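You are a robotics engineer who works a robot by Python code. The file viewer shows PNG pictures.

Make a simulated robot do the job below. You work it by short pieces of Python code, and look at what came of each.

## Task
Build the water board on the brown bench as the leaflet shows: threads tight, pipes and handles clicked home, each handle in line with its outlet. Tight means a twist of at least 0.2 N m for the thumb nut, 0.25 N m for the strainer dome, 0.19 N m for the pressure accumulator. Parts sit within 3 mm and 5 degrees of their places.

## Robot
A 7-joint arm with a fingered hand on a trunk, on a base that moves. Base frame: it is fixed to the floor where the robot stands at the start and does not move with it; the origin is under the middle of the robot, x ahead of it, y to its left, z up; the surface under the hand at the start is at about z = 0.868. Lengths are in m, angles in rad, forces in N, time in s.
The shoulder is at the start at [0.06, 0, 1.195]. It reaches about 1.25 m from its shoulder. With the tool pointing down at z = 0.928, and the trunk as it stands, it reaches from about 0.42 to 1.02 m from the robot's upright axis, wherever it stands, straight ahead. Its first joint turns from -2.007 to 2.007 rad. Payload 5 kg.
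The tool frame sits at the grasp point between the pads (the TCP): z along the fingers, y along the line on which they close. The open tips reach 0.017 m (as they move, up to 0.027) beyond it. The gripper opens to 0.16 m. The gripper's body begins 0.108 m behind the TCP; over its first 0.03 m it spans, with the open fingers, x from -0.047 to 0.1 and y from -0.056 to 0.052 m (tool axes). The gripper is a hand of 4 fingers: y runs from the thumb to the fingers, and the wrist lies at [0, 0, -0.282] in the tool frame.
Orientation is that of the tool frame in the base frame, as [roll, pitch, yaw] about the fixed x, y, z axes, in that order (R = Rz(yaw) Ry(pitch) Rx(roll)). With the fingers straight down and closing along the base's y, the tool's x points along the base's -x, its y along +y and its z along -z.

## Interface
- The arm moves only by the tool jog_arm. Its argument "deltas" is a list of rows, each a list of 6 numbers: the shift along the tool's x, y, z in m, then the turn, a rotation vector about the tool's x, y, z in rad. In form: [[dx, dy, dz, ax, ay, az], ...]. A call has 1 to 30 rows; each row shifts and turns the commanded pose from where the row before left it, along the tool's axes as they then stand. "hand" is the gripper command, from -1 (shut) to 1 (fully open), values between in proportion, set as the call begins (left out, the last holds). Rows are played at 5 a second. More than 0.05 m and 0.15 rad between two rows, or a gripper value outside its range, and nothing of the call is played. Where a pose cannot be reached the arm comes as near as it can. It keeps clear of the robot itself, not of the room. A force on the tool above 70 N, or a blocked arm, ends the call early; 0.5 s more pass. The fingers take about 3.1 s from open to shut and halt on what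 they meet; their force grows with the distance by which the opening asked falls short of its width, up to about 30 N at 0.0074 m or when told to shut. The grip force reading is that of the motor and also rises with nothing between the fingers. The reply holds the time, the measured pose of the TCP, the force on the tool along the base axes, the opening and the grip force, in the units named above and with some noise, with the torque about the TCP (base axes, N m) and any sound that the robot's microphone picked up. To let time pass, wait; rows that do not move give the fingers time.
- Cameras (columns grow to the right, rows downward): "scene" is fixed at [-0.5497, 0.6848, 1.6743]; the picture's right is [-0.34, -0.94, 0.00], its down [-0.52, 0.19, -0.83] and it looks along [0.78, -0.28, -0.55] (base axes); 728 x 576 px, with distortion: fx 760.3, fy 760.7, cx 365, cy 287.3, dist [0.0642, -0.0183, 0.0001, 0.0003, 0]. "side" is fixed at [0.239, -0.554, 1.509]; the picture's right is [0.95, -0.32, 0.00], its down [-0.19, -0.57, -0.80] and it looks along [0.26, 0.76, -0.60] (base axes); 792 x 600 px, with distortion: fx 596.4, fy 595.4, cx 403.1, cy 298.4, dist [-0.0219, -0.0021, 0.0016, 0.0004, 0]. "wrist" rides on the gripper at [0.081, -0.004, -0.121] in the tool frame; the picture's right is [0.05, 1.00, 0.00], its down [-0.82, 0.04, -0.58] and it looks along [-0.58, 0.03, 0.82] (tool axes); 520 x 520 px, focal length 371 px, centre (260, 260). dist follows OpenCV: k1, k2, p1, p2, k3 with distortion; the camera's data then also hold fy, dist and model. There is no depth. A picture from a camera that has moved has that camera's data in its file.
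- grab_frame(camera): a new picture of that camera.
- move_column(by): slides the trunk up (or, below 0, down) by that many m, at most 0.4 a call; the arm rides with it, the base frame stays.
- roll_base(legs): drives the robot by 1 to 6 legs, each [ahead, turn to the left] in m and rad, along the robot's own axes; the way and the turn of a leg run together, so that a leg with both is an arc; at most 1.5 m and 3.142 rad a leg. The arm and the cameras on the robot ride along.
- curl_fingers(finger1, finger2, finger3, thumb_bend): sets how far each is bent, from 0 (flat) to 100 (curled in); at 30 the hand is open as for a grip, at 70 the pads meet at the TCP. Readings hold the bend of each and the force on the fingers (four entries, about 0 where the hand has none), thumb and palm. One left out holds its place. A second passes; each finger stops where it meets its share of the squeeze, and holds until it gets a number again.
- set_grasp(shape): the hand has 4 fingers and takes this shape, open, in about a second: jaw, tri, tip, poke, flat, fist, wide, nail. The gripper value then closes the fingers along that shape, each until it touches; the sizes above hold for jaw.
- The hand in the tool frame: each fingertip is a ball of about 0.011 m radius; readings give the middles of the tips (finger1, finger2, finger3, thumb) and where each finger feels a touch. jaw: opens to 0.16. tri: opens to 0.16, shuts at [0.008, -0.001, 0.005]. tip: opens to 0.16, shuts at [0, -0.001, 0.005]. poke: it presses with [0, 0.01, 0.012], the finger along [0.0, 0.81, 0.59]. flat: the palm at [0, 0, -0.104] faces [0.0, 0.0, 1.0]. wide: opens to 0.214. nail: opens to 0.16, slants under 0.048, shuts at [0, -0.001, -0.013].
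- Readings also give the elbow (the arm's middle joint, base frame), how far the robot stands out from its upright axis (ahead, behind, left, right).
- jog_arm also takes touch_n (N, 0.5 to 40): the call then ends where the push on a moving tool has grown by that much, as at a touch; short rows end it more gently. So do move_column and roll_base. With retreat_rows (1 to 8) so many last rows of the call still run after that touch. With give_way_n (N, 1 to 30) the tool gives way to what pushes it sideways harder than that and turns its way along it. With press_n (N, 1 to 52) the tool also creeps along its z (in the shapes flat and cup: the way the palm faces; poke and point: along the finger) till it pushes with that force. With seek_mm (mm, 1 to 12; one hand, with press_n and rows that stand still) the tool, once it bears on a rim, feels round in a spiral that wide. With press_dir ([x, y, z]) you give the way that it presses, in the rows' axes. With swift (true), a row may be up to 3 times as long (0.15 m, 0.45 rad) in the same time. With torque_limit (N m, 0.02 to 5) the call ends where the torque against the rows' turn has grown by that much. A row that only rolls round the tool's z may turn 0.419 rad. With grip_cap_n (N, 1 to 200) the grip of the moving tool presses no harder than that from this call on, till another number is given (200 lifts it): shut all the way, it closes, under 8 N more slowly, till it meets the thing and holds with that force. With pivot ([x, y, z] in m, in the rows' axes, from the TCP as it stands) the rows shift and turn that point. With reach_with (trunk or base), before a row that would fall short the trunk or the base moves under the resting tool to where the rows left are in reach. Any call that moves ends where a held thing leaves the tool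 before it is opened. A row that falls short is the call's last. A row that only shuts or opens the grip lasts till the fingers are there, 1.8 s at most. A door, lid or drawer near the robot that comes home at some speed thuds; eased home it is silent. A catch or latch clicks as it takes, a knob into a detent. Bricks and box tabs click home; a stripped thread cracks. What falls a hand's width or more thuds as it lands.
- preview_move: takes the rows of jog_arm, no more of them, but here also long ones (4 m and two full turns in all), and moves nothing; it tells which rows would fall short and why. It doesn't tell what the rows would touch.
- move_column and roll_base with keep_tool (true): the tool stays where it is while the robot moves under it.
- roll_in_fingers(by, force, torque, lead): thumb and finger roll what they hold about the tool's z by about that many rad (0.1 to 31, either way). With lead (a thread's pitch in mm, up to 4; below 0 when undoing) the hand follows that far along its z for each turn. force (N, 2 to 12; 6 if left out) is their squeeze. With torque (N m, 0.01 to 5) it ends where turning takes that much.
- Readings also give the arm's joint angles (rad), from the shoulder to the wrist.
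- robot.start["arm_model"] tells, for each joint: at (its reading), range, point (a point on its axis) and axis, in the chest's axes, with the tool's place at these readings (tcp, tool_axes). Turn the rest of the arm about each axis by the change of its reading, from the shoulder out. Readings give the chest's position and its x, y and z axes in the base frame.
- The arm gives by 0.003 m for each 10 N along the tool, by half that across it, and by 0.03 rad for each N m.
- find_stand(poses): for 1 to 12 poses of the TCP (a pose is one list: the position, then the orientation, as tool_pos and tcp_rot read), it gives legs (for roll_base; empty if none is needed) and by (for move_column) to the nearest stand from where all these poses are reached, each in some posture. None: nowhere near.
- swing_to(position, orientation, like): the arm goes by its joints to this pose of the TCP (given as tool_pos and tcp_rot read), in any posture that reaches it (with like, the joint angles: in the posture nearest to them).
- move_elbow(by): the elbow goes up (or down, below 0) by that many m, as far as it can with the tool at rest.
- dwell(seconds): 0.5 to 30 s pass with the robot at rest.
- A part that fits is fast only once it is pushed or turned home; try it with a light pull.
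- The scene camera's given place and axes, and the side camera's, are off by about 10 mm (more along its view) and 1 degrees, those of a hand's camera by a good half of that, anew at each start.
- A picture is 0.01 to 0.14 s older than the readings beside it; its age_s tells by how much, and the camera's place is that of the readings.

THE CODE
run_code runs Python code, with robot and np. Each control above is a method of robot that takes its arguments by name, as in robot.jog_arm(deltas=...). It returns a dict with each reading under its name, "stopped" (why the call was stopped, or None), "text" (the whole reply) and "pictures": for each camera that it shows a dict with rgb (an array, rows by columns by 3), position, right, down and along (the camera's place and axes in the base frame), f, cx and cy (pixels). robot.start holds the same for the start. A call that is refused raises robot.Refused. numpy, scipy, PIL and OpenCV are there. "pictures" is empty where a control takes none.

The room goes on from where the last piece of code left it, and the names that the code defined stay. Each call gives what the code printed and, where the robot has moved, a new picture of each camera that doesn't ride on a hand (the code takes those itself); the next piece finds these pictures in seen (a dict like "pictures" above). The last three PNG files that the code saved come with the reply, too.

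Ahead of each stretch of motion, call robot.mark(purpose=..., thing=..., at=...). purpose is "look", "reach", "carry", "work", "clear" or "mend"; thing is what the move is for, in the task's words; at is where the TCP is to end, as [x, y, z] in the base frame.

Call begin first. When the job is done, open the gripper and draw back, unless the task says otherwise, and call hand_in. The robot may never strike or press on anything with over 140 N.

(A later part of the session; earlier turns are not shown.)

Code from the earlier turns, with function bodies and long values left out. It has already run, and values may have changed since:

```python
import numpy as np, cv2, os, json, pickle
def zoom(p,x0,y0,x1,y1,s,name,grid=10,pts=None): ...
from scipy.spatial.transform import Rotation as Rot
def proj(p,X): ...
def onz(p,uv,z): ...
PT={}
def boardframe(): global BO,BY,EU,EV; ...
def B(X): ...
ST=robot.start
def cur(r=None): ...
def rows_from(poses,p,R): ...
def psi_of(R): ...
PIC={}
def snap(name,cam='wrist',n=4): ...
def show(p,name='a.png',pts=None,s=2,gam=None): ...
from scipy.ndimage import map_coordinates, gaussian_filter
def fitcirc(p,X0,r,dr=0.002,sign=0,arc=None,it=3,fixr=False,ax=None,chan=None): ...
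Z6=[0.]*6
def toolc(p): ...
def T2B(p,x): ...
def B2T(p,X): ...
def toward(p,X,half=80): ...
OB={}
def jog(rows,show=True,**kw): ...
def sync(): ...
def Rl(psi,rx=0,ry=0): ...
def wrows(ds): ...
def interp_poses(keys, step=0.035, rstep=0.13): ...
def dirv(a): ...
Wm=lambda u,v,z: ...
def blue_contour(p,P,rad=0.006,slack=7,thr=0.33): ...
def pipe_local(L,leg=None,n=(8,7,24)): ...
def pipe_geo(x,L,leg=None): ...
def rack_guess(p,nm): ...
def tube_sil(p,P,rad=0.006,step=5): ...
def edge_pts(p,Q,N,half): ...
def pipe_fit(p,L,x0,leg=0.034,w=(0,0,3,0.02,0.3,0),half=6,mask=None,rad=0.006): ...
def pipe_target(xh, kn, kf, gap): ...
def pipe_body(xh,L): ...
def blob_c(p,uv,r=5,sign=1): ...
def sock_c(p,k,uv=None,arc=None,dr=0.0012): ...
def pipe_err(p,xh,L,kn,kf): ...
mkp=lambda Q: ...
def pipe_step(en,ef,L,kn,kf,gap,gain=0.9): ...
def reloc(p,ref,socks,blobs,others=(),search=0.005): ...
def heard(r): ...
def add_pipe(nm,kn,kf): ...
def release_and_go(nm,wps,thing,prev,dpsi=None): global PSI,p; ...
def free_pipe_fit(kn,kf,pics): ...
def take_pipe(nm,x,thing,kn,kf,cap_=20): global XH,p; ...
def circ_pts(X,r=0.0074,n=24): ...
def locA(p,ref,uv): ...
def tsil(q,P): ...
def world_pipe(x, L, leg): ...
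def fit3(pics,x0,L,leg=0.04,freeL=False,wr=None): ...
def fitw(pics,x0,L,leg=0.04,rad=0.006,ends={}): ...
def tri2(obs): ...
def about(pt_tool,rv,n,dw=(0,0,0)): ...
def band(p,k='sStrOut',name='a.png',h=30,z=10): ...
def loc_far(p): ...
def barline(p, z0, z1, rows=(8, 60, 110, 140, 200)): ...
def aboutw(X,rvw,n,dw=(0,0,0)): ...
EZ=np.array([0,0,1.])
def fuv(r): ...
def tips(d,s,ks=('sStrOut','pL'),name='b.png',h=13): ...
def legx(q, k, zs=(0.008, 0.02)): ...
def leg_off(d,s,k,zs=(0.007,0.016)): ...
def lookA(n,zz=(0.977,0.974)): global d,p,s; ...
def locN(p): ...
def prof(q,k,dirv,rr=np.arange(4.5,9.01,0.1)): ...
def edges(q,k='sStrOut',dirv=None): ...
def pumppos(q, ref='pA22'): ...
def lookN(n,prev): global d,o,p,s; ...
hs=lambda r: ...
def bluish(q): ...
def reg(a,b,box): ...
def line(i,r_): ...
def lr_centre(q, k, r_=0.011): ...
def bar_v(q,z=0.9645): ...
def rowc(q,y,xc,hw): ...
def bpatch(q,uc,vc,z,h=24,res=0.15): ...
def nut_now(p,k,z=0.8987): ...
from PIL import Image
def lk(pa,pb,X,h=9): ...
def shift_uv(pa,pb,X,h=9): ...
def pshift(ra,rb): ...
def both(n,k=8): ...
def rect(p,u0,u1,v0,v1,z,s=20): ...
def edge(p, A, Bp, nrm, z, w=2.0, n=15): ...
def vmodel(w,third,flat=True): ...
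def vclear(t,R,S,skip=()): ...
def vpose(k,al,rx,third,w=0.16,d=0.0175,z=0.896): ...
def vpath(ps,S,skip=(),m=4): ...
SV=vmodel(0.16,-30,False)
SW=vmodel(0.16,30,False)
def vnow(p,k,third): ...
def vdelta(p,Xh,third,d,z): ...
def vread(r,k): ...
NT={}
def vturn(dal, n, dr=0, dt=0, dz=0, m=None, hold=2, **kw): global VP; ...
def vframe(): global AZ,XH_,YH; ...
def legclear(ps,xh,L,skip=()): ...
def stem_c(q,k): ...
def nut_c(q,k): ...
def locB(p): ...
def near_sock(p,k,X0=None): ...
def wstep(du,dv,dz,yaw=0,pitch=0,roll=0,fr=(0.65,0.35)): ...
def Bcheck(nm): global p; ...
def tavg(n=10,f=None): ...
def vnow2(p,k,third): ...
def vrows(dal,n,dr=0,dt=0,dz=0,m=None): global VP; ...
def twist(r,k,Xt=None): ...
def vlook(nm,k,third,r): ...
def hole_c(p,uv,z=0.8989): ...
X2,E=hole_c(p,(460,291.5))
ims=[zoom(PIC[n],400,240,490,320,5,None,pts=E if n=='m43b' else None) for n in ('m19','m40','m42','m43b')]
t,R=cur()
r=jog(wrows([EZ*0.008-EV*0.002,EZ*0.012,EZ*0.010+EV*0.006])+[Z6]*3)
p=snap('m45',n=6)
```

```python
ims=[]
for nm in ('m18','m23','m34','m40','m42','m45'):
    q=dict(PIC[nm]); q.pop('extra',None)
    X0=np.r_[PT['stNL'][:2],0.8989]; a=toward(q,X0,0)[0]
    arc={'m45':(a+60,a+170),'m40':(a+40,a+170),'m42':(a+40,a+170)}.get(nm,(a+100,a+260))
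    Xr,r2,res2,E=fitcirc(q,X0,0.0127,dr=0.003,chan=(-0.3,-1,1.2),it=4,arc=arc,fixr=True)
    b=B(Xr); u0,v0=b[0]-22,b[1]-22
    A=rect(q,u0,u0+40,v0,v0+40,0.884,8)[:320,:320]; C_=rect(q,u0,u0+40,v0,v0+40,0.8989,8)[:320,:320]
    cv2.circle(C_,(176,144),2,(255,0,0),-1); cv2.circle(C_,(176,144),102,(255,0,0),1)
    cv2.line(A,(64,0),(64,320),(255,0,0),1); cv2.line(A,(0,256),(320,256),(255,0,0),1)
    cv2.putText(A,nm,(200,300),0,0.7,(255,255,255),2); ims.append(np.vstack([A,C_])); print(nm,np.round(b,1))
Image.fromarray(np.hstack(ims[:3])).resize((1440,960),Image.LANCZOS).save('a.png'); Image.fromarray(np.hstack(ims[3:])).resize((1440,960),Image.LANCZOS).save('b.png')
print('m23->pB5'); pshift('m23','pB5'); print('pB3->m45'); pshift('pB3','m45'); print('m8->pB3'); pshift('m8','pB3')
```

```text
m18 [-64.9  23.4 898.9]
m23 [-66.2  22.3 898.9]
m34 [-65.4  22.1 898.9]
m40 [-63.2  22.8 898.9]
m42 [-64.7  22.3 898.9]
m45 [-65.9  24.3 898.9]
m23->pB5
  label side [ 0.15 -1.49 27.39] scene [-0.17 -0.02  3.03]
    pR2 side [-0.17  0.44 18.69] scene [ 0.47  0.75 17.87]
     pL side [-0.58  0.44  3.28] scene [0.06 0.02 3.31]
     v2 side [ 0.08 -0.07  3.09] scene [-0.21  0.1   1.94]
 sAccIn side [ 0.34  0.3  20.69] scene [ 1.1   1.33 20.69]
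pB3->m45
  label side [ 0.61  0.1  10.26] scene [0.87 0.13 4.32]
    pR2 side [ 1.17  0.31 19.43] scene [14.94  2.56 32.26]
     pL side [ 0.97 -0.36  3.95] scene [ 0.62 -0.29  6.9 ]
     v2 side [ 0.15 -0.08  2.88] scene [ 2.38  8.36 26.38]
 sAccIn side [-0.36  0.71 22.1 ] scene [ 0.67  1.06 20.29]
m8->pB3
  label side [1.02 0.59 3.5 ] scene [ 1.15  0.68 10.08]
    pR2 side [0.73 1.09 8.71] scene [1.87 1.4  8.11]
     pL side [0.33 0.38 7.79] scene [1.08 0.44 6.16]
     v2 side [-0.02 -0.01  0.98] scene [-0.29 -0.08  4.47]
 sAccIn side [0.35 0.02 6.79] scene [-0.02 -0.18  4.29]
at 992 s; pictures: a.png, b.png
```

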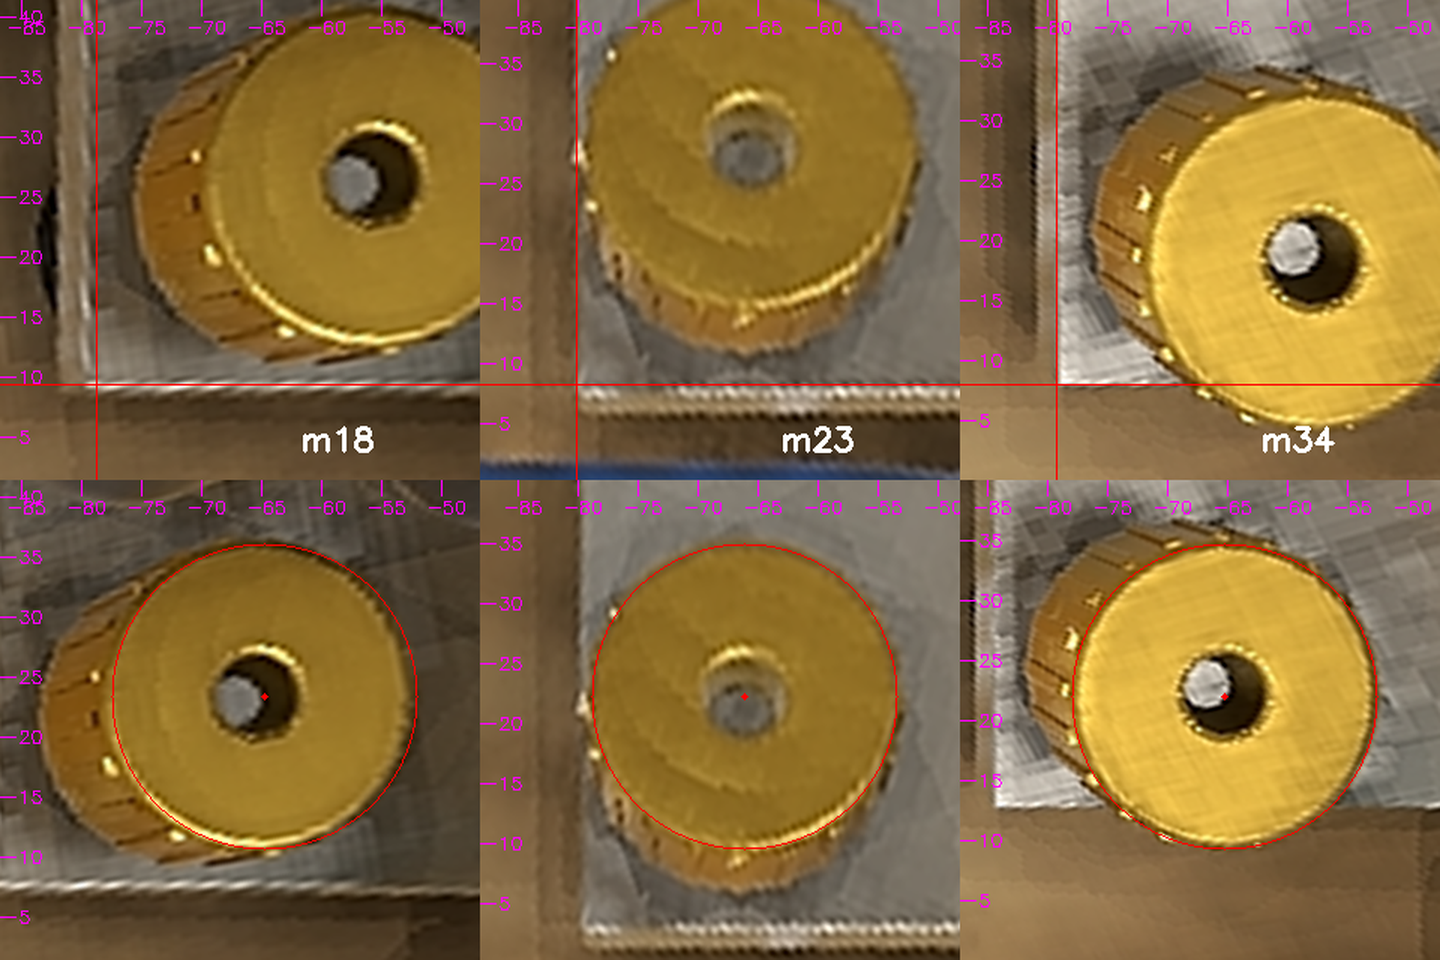

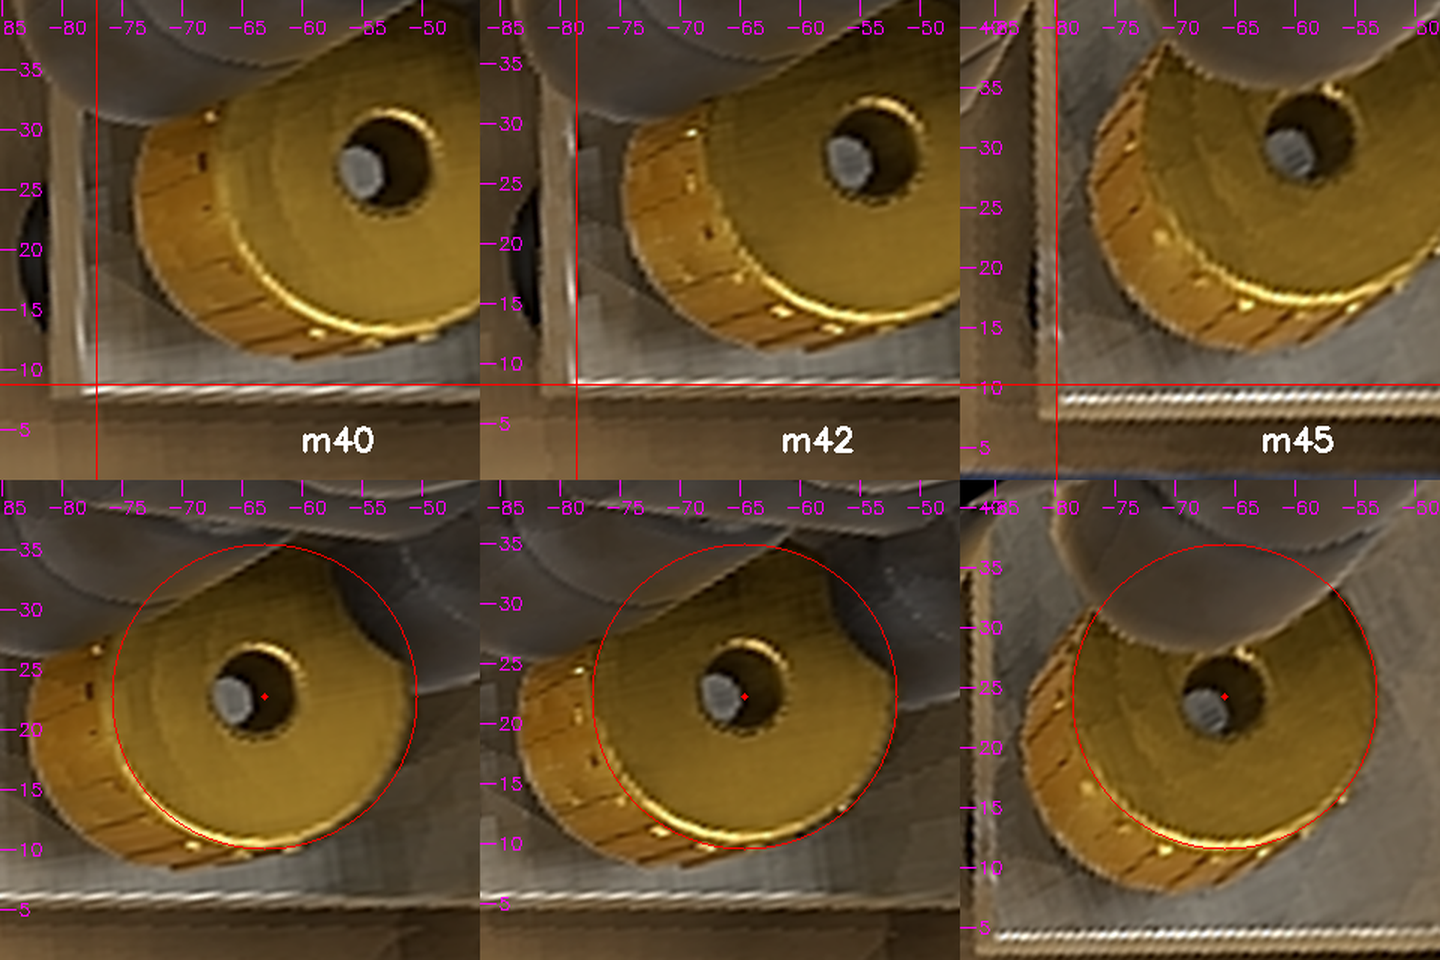

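```python
def hp(p):
    L=np.log(p['rgb'].astype(np.float32)+12); return gaussian_filter(L,(0.8,0.8,0))-gaussian_filter(L,(2.0,2.0,0))
def lk2(pa,pb,X,h=9):
    u=proj(pa,X); x0,y0=int(round(u[0])),int(round(u[1])); A=hp(pa); Bq=hp(pb)
    yy,xx=np.mgrid[y0-h:y0+h+1,x0-h:x0+h+1]; d=np.zeros(2); a=A[yy,xx].ravel()
    gx=((A[yy,xx+1]-A[yy,xx-1])/2).ravel(); gy=((A[yy+1,xx]-A[yy-1,xx])/2).ravel(); w=np.ones(a.size)
    for it in range(12):
        b=np.stack([map_coordinates(Bq[...,c],[yy+d[1],xx+d[0]],order=3) for c in range(3)],-1).ravel()
        M=np.c_[gx,gy,a]; s=np.linalg.lstsq(M*w[:,None],b*w,rcond=None)[0]; d-=s[:2]/s[2]*0.8
        e=M@s-b; sc=np.median(np.abs(e))*3+1e-4; w=1/np.sqrt(1+(e/sc)**2)
    Y=onz(pa,u+d,X[2])-onz(pa,u,X[2]); return np.round([Y@EU*1000,Y@EV*1000,np.corrcoef(a,b)[0,1]],2)
def pshift2(ra,rb):
    print(ra,'->',rb)
    for nm,X in [('label',Wm(0,-19,0.947)),('pL',PT['pL']-EZ*0.025),('headlow',Wm(-31,-44,0.890)),('v1',PT['v1']-EZ*0.006)]:
        print('%8s'%nm,'side',lk2(PIC[ra+'s'],PIC[rb+'s'],X),'scene',lk2(PIC[ra+'c'],PIC[rb+'c'],X))
for a_,b_ in [('m0','m8'),('m8','m11'),('m8','m23'),('m8','pB3'),('pB3','pB6'),('pB3','m44'),('pB3','m45')]: pshift2(a_,b_)
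```

```text
m0 -> m8
   label side [ 0.01 -0.13  0.99] scene [-0.01 -0.08  0.98]
      pL side [-0.36  0.15  0.98] scene [-0.    0.15  0.99]
 headlow side [-0.52  0.18  0.96] scene [-0.45  0.04  0.98]
      v1 side [ 0.01 -0.    1.  ] scene [-0.03 -0.06  0.99]
m8 -> m11
   label side [0.45 0.47 0.92] scene [0.62 0.36 0.97]
      pL side [0.04 0.68 0.94] scene [0.44 0.26 0.99]
 headlow side [0.55 0.28 0.97] scene [0.4  0.22 0.98]
      v1 side [-0.01  0.02  1.  ] scene [-0.    0.04  0.99]
m8 -> m23
   label side [0.92 0.6  0.85] scene [0.93 0.53 0.96]
      pL side [ 1.86 -0.19  0.94] scene [0.99 0.15 0.98]
 headlow side [1.37 0.2  0.95] scene [1.45 0.21 0.97]
      v1 side [-0.01 -0.01  1.  ] scene [0.04 0.05 0.99]
m8 -> pB3
   label side [0.88 0.62 0.99] scene [0.94 0.56 0.96]
      pL side [0.76 0.56 0.95] scene [1.19 0.32 0.99]
 headlow side [1.47 0.18 0.95] scene [1.43 0.27 0.97]
      v1 side [-0.   -0.01  1.  ] scene [ 0.04 -0.02  1.  ]
pB3 -> pB6
   label side [-0.11 -0.05  0.53] scene [-0.04 -0.04  1.  ]
      pL side [-0.   -0.01  0.99] scene [-0.04 -0.03  1.  ]
 headlow side [-0.25  0.08  0.99] scene [0.04 0.   1.  ]
      v1 side [0.   0.01 1.  ] scene [-0.1   0.04  0.96]
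pB3 -> m44
   label side [ 0.27 -0.04  0.84] scene [ 0.32 -0.19  0.73]
      pL side [ 0.78 -0.49  0.96] scene [ 0.45 -0.47  0.98]
 headlow side [ 0.43 -0.24  0.98] scene [ 0.48 -0.25  0.96]
      v1 side [ 0.01 -0.01  0.98] scene [-0.05  0.03  0.98]
pB3 -> m45
   label side [0.62 0.22 0.89] scene [0.68 0.13 0.97]
      pL side [ 1.   -0.36  0.97] scene [ 0.8  -0.19  0.98]
 headlow side [ 0.69 -0.1   0.97] scene [ 0.95 -0.09  0.98]
      v1 side [ 0.01 -0.01  1.  ] scene [-0.07  0.03  0.98]
at 992 s; pictures: none, as the robot has not moved
```

```python
for k,als in (('stNL',range(40,241,10)),('stNR',range(-60,141,10))):
  for third in (30,-30):
    for rx in (10,18):
        S=vmodel(0.16,third,False)
        print(k,third,rx,' '.join('%d:%.0f%s'%(al,c[0],'' if c[0]>7 else '('+c[1]+')') for al in als for c in [vclear(*vpose(k,al,rx,third,d=0.0,z=0.906),S,(k,'plate'))] if c[0]>-3))
```

```text
stNL 30 10 40:7 50:8 60:7 70:8 80:9 90:10 100:12 110:13 120:9 130:4(pipeA) 140:-0(pipeA)
stNL 30 18 40:6(motor) 50:5(motor) 60:5(motor) 70:6(motor) 80:8 90:10 100:12 110:13 120:14 130:10 140:4(pipeA) 150:-2(pipeA)
stNL -30 10 140:-1(motor) 150:5(motor) 170:6(stFL) 180:4(stFL) 190:6(stFL) 200:10 210:10 220:8 230:7 240:8
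stNL -30 18 140:-1(motor) 150:5(motor) 170:6(stFL) 180:4(stFL) 190:6(stFL) 200:10 210:9 220:7 230:6(pL) 240:6(pL)
stNR 30 10 -60:8 -50:8 -40:8 -30:10 -20:10 -10:5(stFR) 0:4(stFR) 10:5(stFR) 30:5(motor) 40:-2(motor)
stNR 30 18 -60:6(pR) -50:6(pR) -40:8 -30:9 -20:10 -10:5(stFR) 0:4(stFR) 10:5(stFR) 30:5(motor) 40:-2(motor)
stNR -30 10 40:0(pipeB) 50:4(pipeB) 60:9 70:13 80:12 90:10 100:8 110:7 120:7(motor) 130:7 140:7
stNR -30 18 30:-1(pipeB) 40:5(pipeB) 50:10 60:14 70:13 80:12 90:10 100:8 110:6(motor) 120:5(motor) 130:5(motor) 140:6(motor)
at 992 s; pictures: none, as the robot has not moved
```

```python
p=PIC['m45']; Xn=Wm(-65.9,24.3,0.8989)
t1,R1=toolc(p); t2,R2=p['tool']; t0=np.r_[t1[:2],(t1[2]+t2[2])/2]; Rm=Rot.from_matrix([R1,R2]).mean().as_matrix()
def dpose(Xn,al,third,z,rx=16):
    R=Rl(al-156.7,rx); return np.r_[Xn[:2],z]-R@np.array([-third/2000,0.091,0.006]),R
TC=[t0,Rm]
def tplay(ps,hold=0,**kw):
    global TC
    rows=rows_from(ps,*TC)+[Z6]*hold; r=jog(rows,**kw); TC=list(ps[-1]); assert not r['stopped'],r['stopped']; return r
def dload(pose_,F):
    # commanded pose that keeps the real pose when the tips press down with F
    t_,R_=pose_; return t_-EZ*(0.00045+0.00013)*F,R_@Rot.from_rotvec([0.0034*F,0,0]).as_matrix()
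def dread(r,third):
    t_,R_=cur(r); ii=(0,1) if third<0 else (1,2); tc=r.get('touch') or [None]*4
    F=np.array(r.get('mean force',r['wrist_force'])); Fi=np.array(r['wrist_force']); y=np.r_[R_[:2,1],0]; y/=np.linalg.norm(y); x=np.cross(EZ,y)
    tp=np.array(r['fingertips']); mid=tp[list(ii)].mean(0)+R_.T@(-EZ*0.008)
    if all(tc[i] is not None for i in ii): mid=np.mean([tc[i] for i in ii],0); mid[0]=-third/2000
    tw=[round(float((np.array(r['ft_torque'])-np.cross(R_@mid,f))[2]),3) for f in (Fi,F)]
    print('al %.0f tilt %.1f Frad %.1f Ftan %.1f Fz %.1f'%(psi_of(R_)+156.7,np.degrees(np.arcsin(-R_[2,1])),F@y,F@x,F[2]),'twist',tw,r['finger forces'][:3],'tip y',np.round(tp[list(ii),1]*1000,1),'touch',[np.round(np.array(tc[i])*1000,1).tolist() if tc[i] is not None else None for i in ii],'z %.4f'%(t_+R_@tp[list(ii)].mean(0))[2],[h for h in heard(r) if 'heard' in h])
robot.mark(purpose='work',thing='thumb nut (near left)',at=[float(v) for v in dpose(Xn,62,30,0.906)[0]])
ps=interp_poses([tuple(TC),dpose(Xn,118,30,0.917),dpose(Xn,120,30,0.9095)],step=0.01,rstep=0.1)
print([vclear(a,A,SW,('stNL','plate'))[:2] for a,A in ps])
ps+=[dload(dpose(Xn,120,30,0.9095),F) for F in (3,6)]
r=tplay(ps,hold=3); dread(r,30)
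p=snap('m46',n=3); show(p,'a.png')
```

```text
[(8.6, 'motor'), (8.7, 'motor'), (10.5, 'motor'), (12.8, 'motor'), (13.4, 'motor')]
t 994.6 p [0.3993 0.2098 0.9402] psi -36.9 z [-0.1546 -0.2146 -0.9644] F [-0.6, -2.4, 11.8] T [0.59, -0.78, -0.13] w 0.1593 g 0.1 stop: None
   extra {'mean force': [-0.57, -2.17, 11.07], 'touch': [None, [-0.0055, 0.1, 0.014], [-0.0243, 0.0992, 0.014], None], "joints allow a turn about the tool's z of": [4.538, -3.84]}
   meas-cmd [1.8 2.3 0.6] [-0.0254 -0.0123 -0.0034]
al 120 tilt 15.3 Frad -2.1 Ftan -0.8 Fz 11.1 twist [-0.007, -0.02] [0.0, 2.0, 8.8] tip y [91.4 89.9] touch [[-5.5, 100.0, 14.0], [-24.3, 99.2, 14.0]] z 0.9102 []
at 995 s; pictures: scene, side, a.png
```

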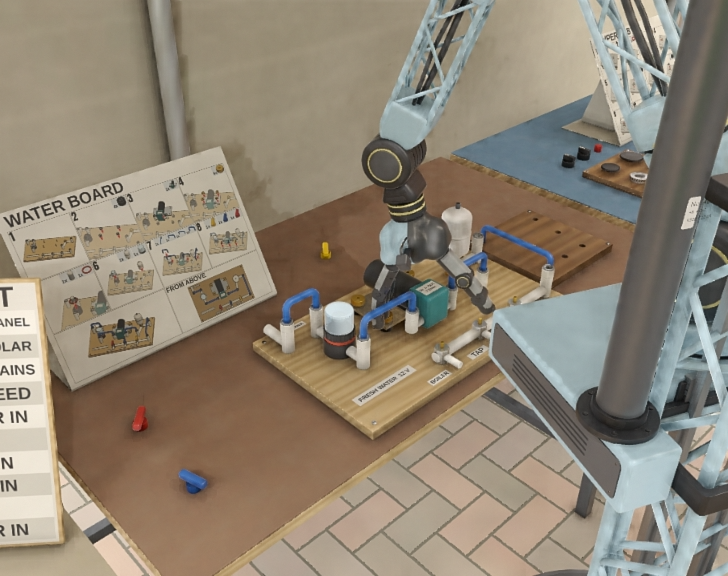

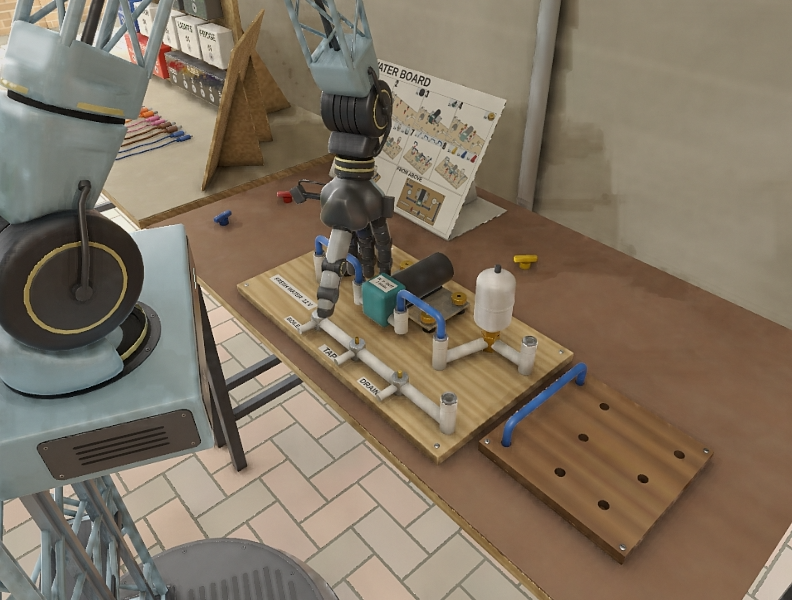

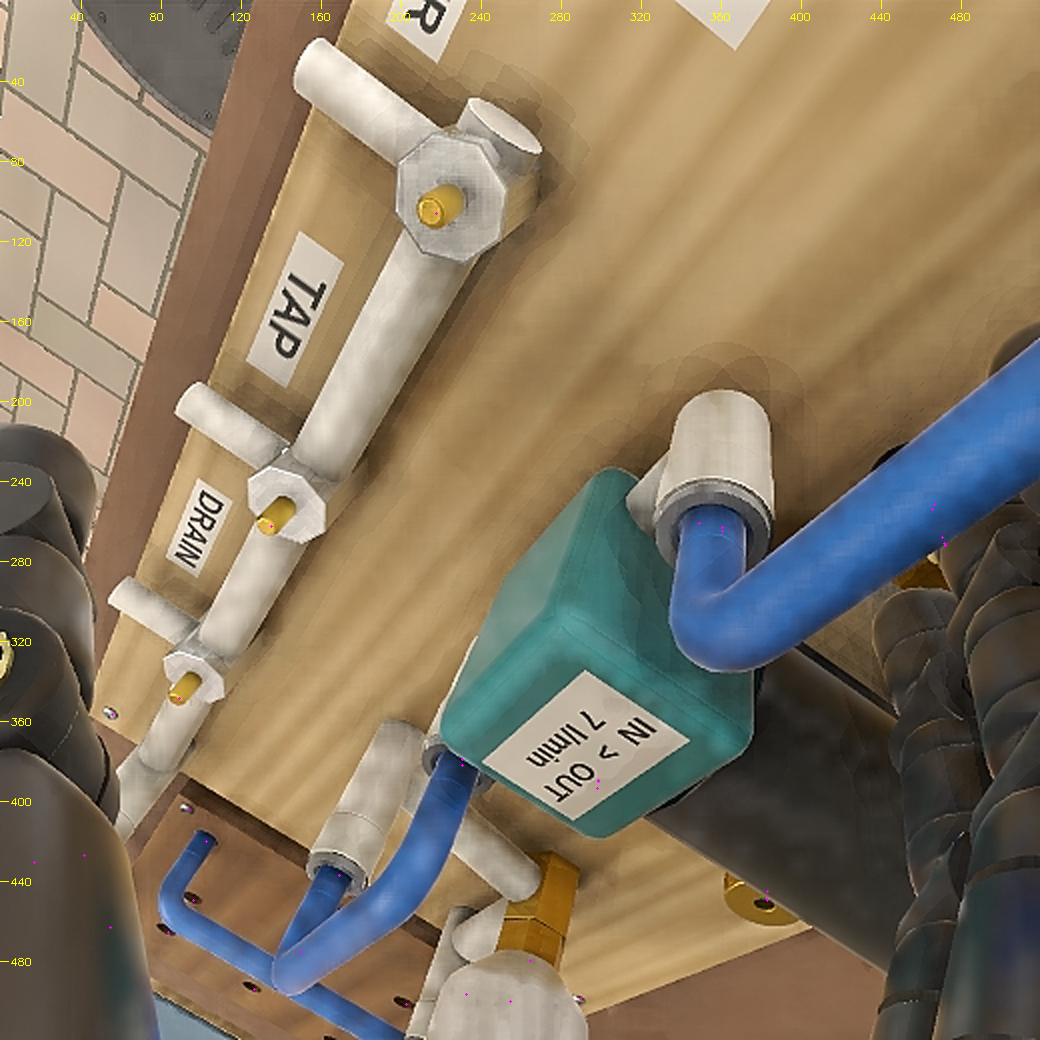

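```python
def dpose(Xn,al,third,z,rx=16,d=0.0,dt=0.0):
    R=Rl(al-156.7,rx); a=al-66.7; return np.r_[Xn[:2]+d*dirv(a)[:2]+dt*dirv(a+90)[:2],z]-R@np.array([-third/2000,0.091,0.006]),R
ps=[dpose(Xn,120,30,0.914,d=0.002),dpose(Xn,120,30,0.913,d=0.0065),dpose(Xn,120,30,0.9095,d=0.0065)]+[dload(dpose(Xn,120,30,0.9085,d=0.0065),F) for F in (4,8,12)]
r=tplay(ps,hold=3); dread(r,30)
```

```text
t 996.5 p [0.4052 0.2159 0.9381] psi -36.4 z [-0.1605 -0.2197 -0.9623] F [-2.1, 1.3, 16.4] T [0.99, -0.82, 0.15] w 0.1599 g 0.0 stop: None
   extra {'mean force': [-2.68, -0.12, 15.97], 'touch': [None, [-0.003, 0.0895, 0.0131], [-0.0262, 0.0887, 0.014], None], "joints allow a turn about the tool's z of": [4.363, -3.84]}
   meas-cmd [3.3 2.6 2.8] [-0.0314 -0.0077 -0.0112]
al 120 tilt 15.8 Frad -1.7 Ftan 2.1 Fz 16.0 twist [-0.049, 0.004] [0.1, 13.0, 2.9] tip y [90.7 89.9] touch [[-3.0, 89.5, 13.1], [-26.2, 88.7, 14.0]] z 0.9071 []
at 997 s; pictures: scene, side
```

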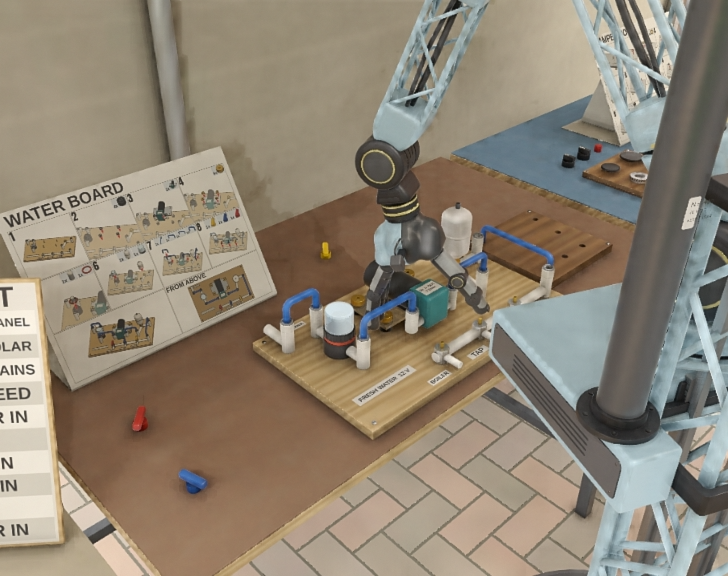

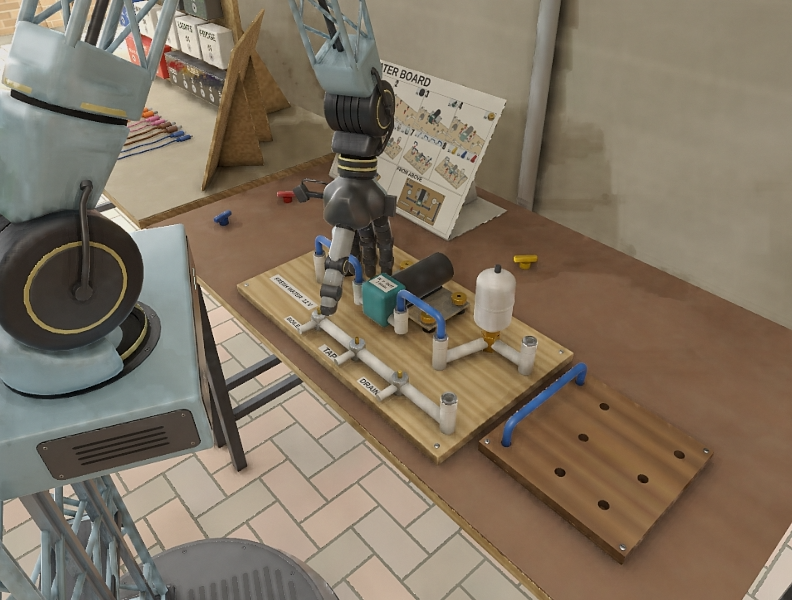

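```python
def dpose(Xn,al,third,z,rx=16,d=0.0,dt=0.0,ry=0):
    R=Rl(al-156.7,rx,ry); a=al-66.7; return np.r_[Xn[:2]+d*dirv(a)[:2]+dt*dirv(a+90)[:2],z]-R@np.array([-third/2000,0.091,0.006]),R
DP=lambda al,F,**k: dload(dpose(Xn,al,TH,0.9085,**{**DK,**k}),F)
TH=30; DK=dict(d=0.0065,ry=2)
ps=[DP(120,13,ry=1),DP(118,14)]+[DP(al,14) for al in (112,105,98,91,86)]
r=tplay(ps,hold=3); dread(r,30)
p=snap('m47',n=3); zoom(p,400,200,520,330,7,'a.png')
```

```text
t 999.0 p [0.3873 0.258  0.9363] psi -70.0 z [-0.2886 -0.0661 -0.9552] F [10.1, 1.9, 6.6] T [0.11, -0.83, 0.02] w 0.16 g 0.0 stop: None
   extra {'mean force': [7.16, 1.73, 7.11], 'touch': [None, [-0.0059, 0.0879, 0.0095], [-0.0248, 0.0887, 0.0091], None], "joints allow a turn about the tool's z of": [3.84, -4.363]}
   meas-cmd [4.5 2.  0.4] [-0.0119 -0.0152 -0.005 ]
al 87 tilt 17.1 Frad 7.3 Ftan -0.8 Fz 7.1 twist [0.007, -0.02] [0.1, 5.8, 8.3] tip y [92.7 92.8] touch [[-5.9, 87.9, 9.5], [-24.8, 88.7, 9.1]] z 0.9037 []
at 999 s; pictures: scene, side, a.png
```

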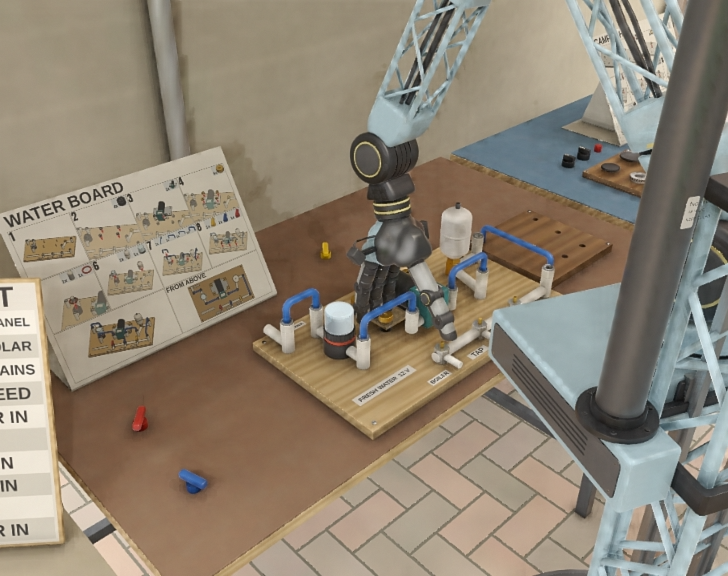

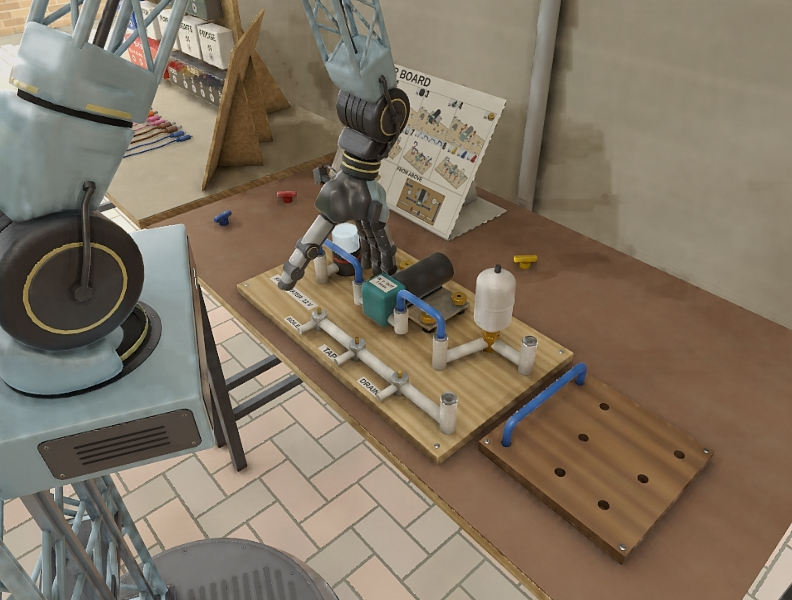

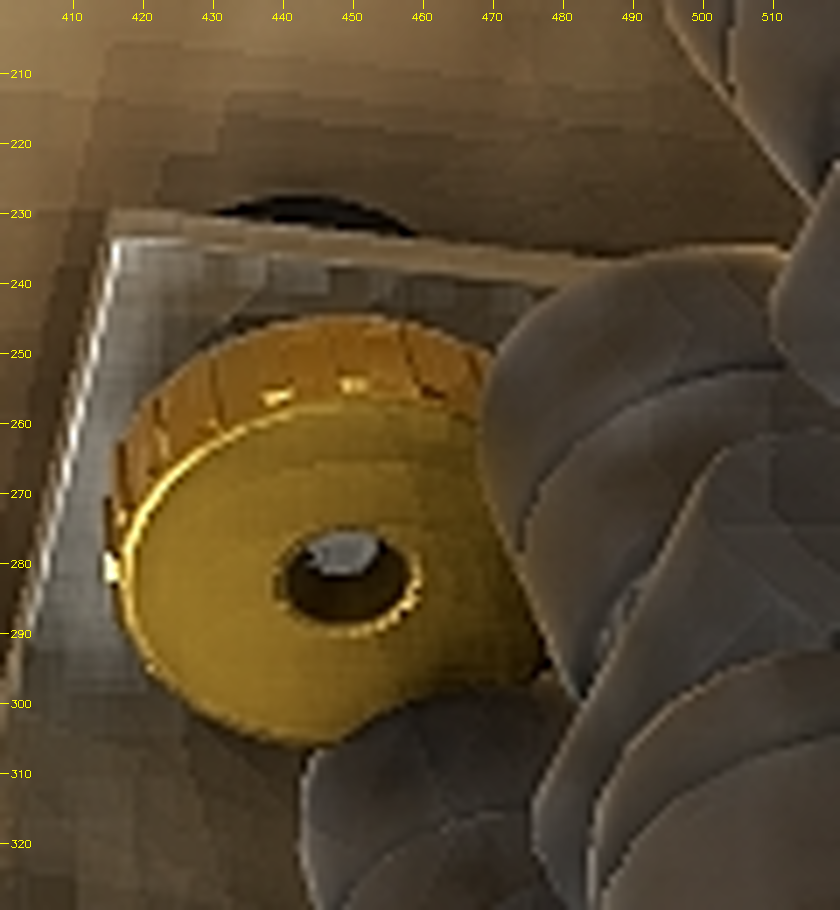

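```python
for k,third,als in (('stNL',30,range(40,141,10)),('stNR',-30,range(40,141,10))):
    S=vmodel(0.16,third,False)
    for rx in (3,6):
        print(k,rx,' '.join('%d:%.0f(%s)'%(al,c[0],c[1]) for al in als for c in [vclear(*vpose(k,al,rx,third,d=0.001,z=0.905),S,(k,'plate'))]))
r=tplay([DP(87,5),dpose(Xn,88,30,0.916,d=0.006,ry=1),dpose(Xn,90,30,0.921,rx=12,d=0.006,ry=1)],hold=2); dread(r,30)
p=snap('m48',n=4); zoom(p,380,180,520,330,6,'a.png')
```

```text
stNL 3 40:8(head) 50:9(head) 60:8(motor) 70:8(motor) 80:9(motor) 90:10(motor) 100:12(pipeA) 110:8(pipeA) 120:2(pipeA) 130:-2(pipeA) 140:-4(pipeA)
stNL 6 40:7(head) 50:8(motor) 60:7(motor) 70:8(motor) 80:9(motor) 90:10(motor) 100:12(motor) 110:11(pipeA) 120:5(pipeA) 130:0(pipeA) 140:-3(pipeA)
stNR 3 40:-4(pipeB) 50:-2(pipeB) 60:3(pipeB) 70:8(pipeB) 80:12(motor) 90:10(motor) 100:9(motor) 110:8(motor) 120:8(motor) 130:8(motor) 140:3(sMan)
stNR 6 40:-2(pipeB) 50:1(pipeB) 60:6(pipeB) 70:11(pipeB) 80:12(motor) 90:10(motor) 100:8(motor) 110:7(motor) 120:7(motor) 130:8(motor) 140:6(sMan)
t 1000.3 p [0.3823 0.2503 0.9478] psi -66.5 z [-0.202  -0.0643 -0.9773] F [0.1, -0.4, 0.1] T [-0.01, -0.05, -0.03] w 0.1595 g 0.0 stop: None
   extra {'mean force': [0.06, 0.07, -0.09], "joints allow a turn about the tool's z of": [3.84, -4.363]}
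   meas-cmd [-0.1  0.2 -2.4] [ 0.023  -0.0054 -0.0004]
al 90 tilt 12.2 Frad 0.1 Ftan 0.0 Fz -0.1 twist [0.006, -0.035] [0.0, 0.0, 0.1] tip y [89.1 89.9] touch [None, None] z 0.9219 []
at 1000 s; pictures: scene, side, a.png
```

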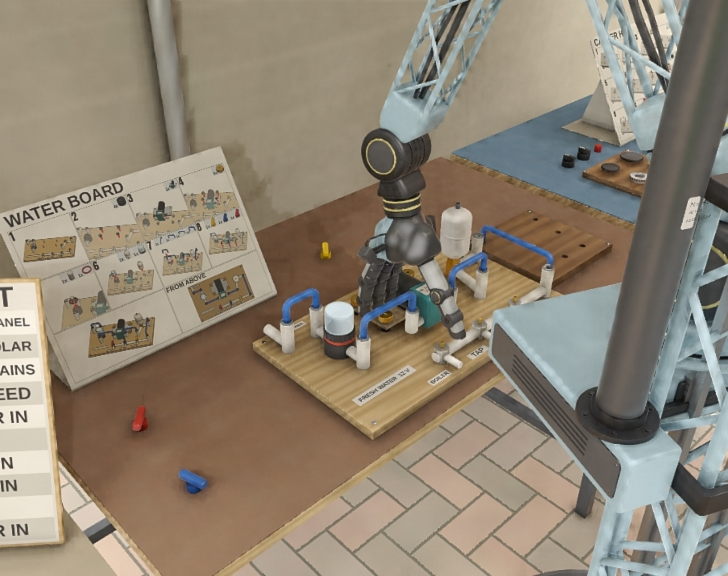

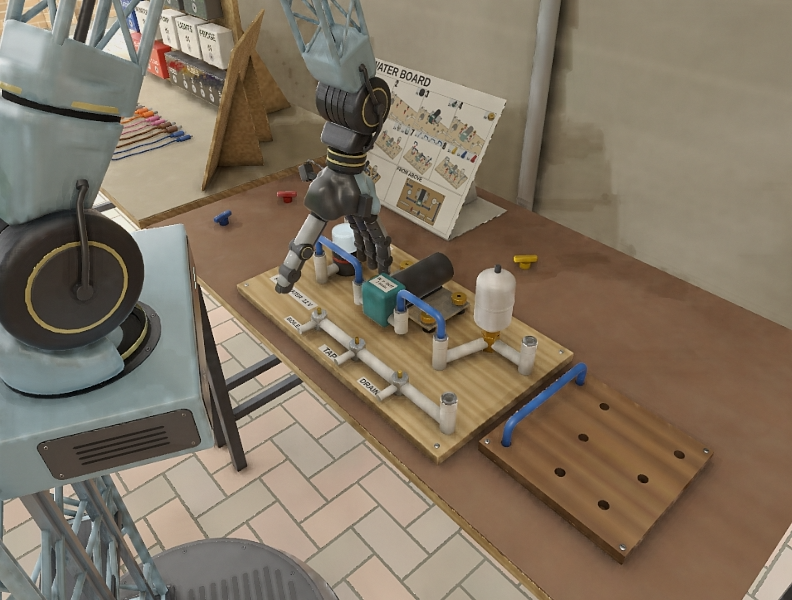

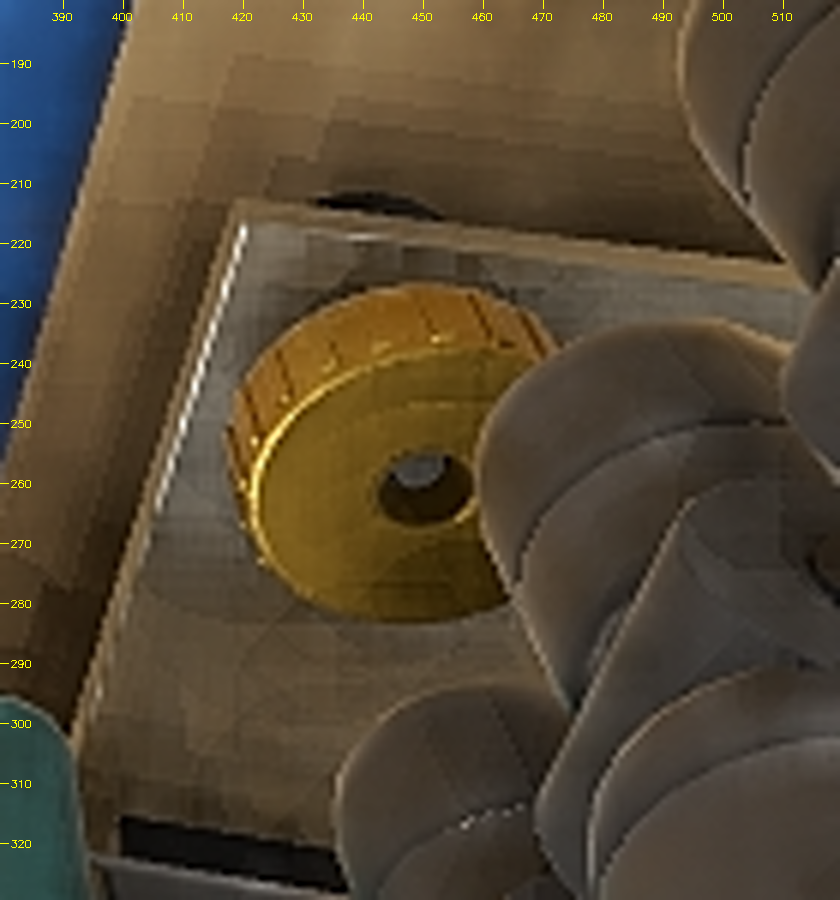

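```python
print('TH',TH,'DK',DK,'Xn',B(Xn))
print(TC)
print(cur())
```

```text
TH 30 DK {'d': 0.0065, 'ry': 2} Xn [-65.9  24.3 898.9]
[array([0.3838, 0.2514, 0.946 ]), array([[-0.3938,  0.8977, -0.1978],
       [ 0.919 ,  0.3886, -0.0663],
       [ 0.0173, -0.2079, -0.978 ]])]
(array([0.3823, 0.2503, 0.9478]), array([[-0.3941,  0.8966, -0.202 ],
       [ 0.9188,  0.3894, -0.0643],
       [ 0.021 , -0.2109, -0.9773]]))
at 1000 s; pictures: none, as the robot has not moved
```

```python
p=snap('m49','wrist',3) if True else None
p=PIC['m49']
print(p.keys())
from PIL import Image
Image.fromarray(cv2.resize(p['rgb'],None,fx=2,fy=2,interpolation=cv2.INTER_CUBIC)).save('a.png')
```

```text
dict_keys(['position', 'right', 'down', 'along', 'f', 'cx', 'cy', 'age_s', 'rgb', 'cam', 'tool', 'tips'])
at 1000 s; pictures: a.png
```

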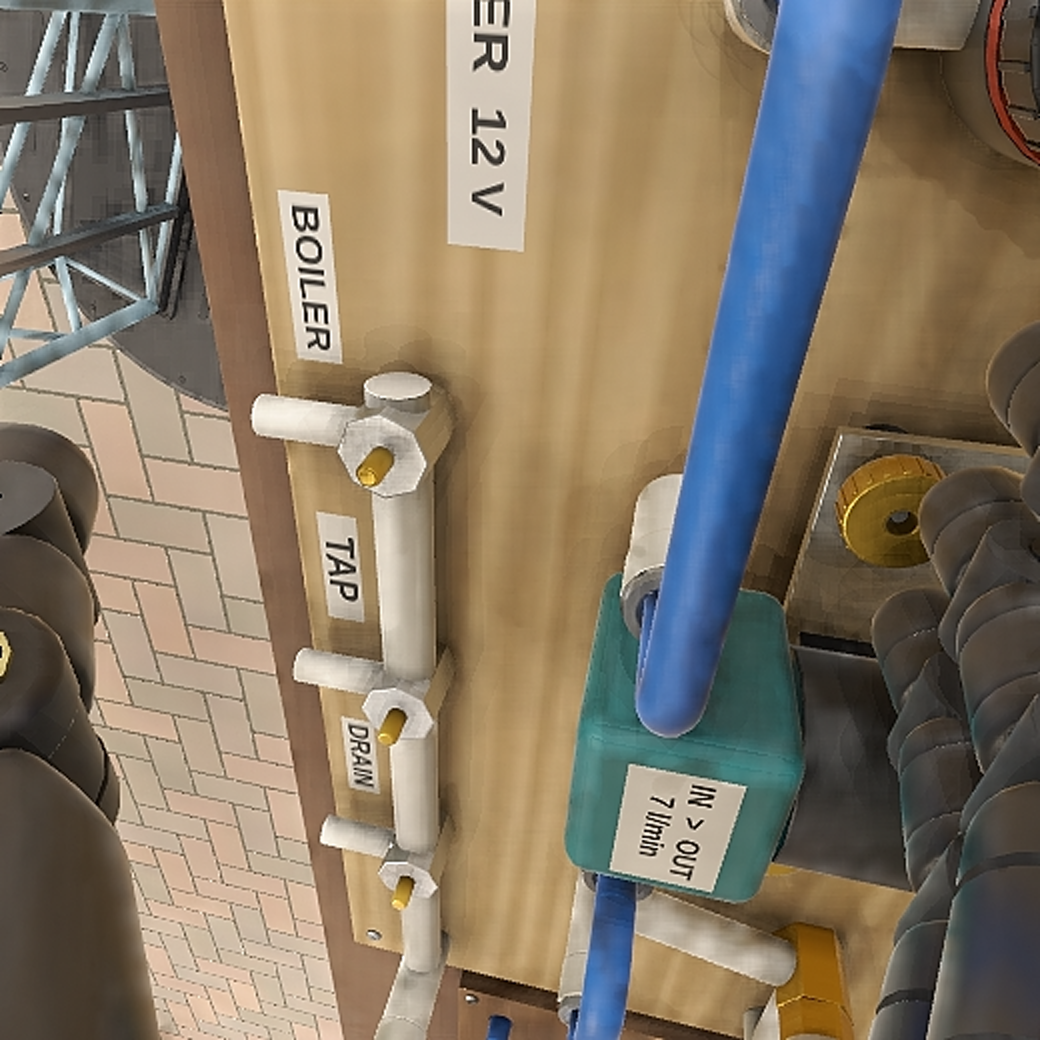

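```python
p=PIC['m49']
X2,E=hole_c(p,(450.5,260.5)); print('hole',np.round(B(X2),2))
a=toward(p,X2,0)[0]; print('dir to cam',a)
Xr,r2,res2,E2=fitcirc(p,X2,0.0127,dr=0.002,chan=(-0.3,-1,1.2),it=4,arc=(a+60,a+200),fixr=True); print('rim',np.round(B(Xr),2),res2)
u=proj(p,X2); zoom(p,u[0]-60,u[1]-60,u[0]+60,u[1]+60,8,'b.png',pts=list(E)+list(E2))
tp=np.array(p['tips']); print(np.round(tp*1000,1))
for i in range(4): print(i,np.round(B(T2B(p,tp[i])),1))
print(SW.shape, SV.shape); print(list(OB.keys()))
print(ST.keys()); print(ST['text'])
```

```text
hole [-66.11  23.37 898.9 ]
dir to cam 147.3587242339296
rim [-65.72  22.91 898.9 ] 9.145864669017276e-05
[[ 29.7  90.9   6.1]
 [  0.1  89.1   7.9]
 [-30.7  89.9   5.8]
 [  0.3 -93.9   5.3]]
0 [-111.3   29.8  922.2]
1 [-81.8  27.6 920.3]
2 [-50.9  28.8 921.5]
3 [ -81.5 -150.7  961.4]
(75, 4) (75, 4)
['sTank', 'sStrIn', 'sStrOut', 'sAccIn', 'sAccOut', 'sMan', 'stFL', 'stNL', 'stFR', 'stNR', 'v1', 'v1s', 'v2', 'v2s', 'v3', 'v3s', 'str', 'neck', 'tee', 'teen', 'strpipe', 'tankpipe', 'accp1', 'accp2', 'man', 'v1o', 'v2o', 'v3o', 'red', 'yel', 'blue', 'pipeL', 'leg1L', 'leg2L', 'board', 'rack', 'wall', 'leafbase', 'leaflet', 'wallpipe', 'motor', 'motorend', 'head', 'plate', 'pL', 'pR', 'pLp', 'oring', 'screen', 'acc', 'accv', 'dome', 'collar', 'pipeC', 'leg1C', 'leg2C', 'pipeA', 'leg1A', 'leg2A', 'pipeB', 'leg1B', 'leg2B']
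dict_keys(['stopped', 'text', 'time', 'tool_pos', 'tcp_rot', 'wrist_force', 'mean force', 'ft_torque', 'gripper_width', 'grip_force', 'shape', 'bend', 'finger forces', 'fingertips', 'joint angles', 'elbow', "joints allow a turn about the tool's z of", 'trunk travel left (down, up)', 'robot x, y, heading', 'stands out', 'chest position', 'chest axes', 'pictures'])
time: 1000.3
tool_pos: [0.3823, 0.2503, 0.9478]
tcp_rot: [-2.929, -0.021, 1.976]
wrist_force: [0.1, -0.4, 0.1]
mean force: [0.06, 0.07, -0.09]
ft_torque: [-0.01, -0.05, -0.03]
gripper_width: 0.1595
grip_force: 0.0
shape: jaw
bend: [30.0, 30.0, 30.0, 29.0]
finger forces: [0.0, 0.0, 0.1, 0.1, 0.0, 0.0]
fingertips: [[0.0297, 0.0909, 0.0061], [0.0001, 0.0891, 0.0079], [-0.0307, 0.0899, 0.0058], [0.0003, -0.0939, 0.0053]]
joint angles: [-0.534, 0.435, 0.094, 2.316, 0.047, 0.597, 0.176]
elbow: [0.2723, 0.1295, 1.6318]
joints allow a turn about the tool's z of: [3.84, -4.363]
trunk travel left (down, up): [-0.552, 0.438]
robot x, y, heading: [0.0013, 0.0024, -0.004]
stands out: [0.506, 0.31, 0.361, 0.35]
chest position: [-0.0, -0.0007, 1.1979]
chest axes: [[1.0, 0.0001, 0.0001], [-0.0001, 1.0, -0.0001], [-0.0001, 0.0001, 1.0]]
at 1000 s; pictures: b.png
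```

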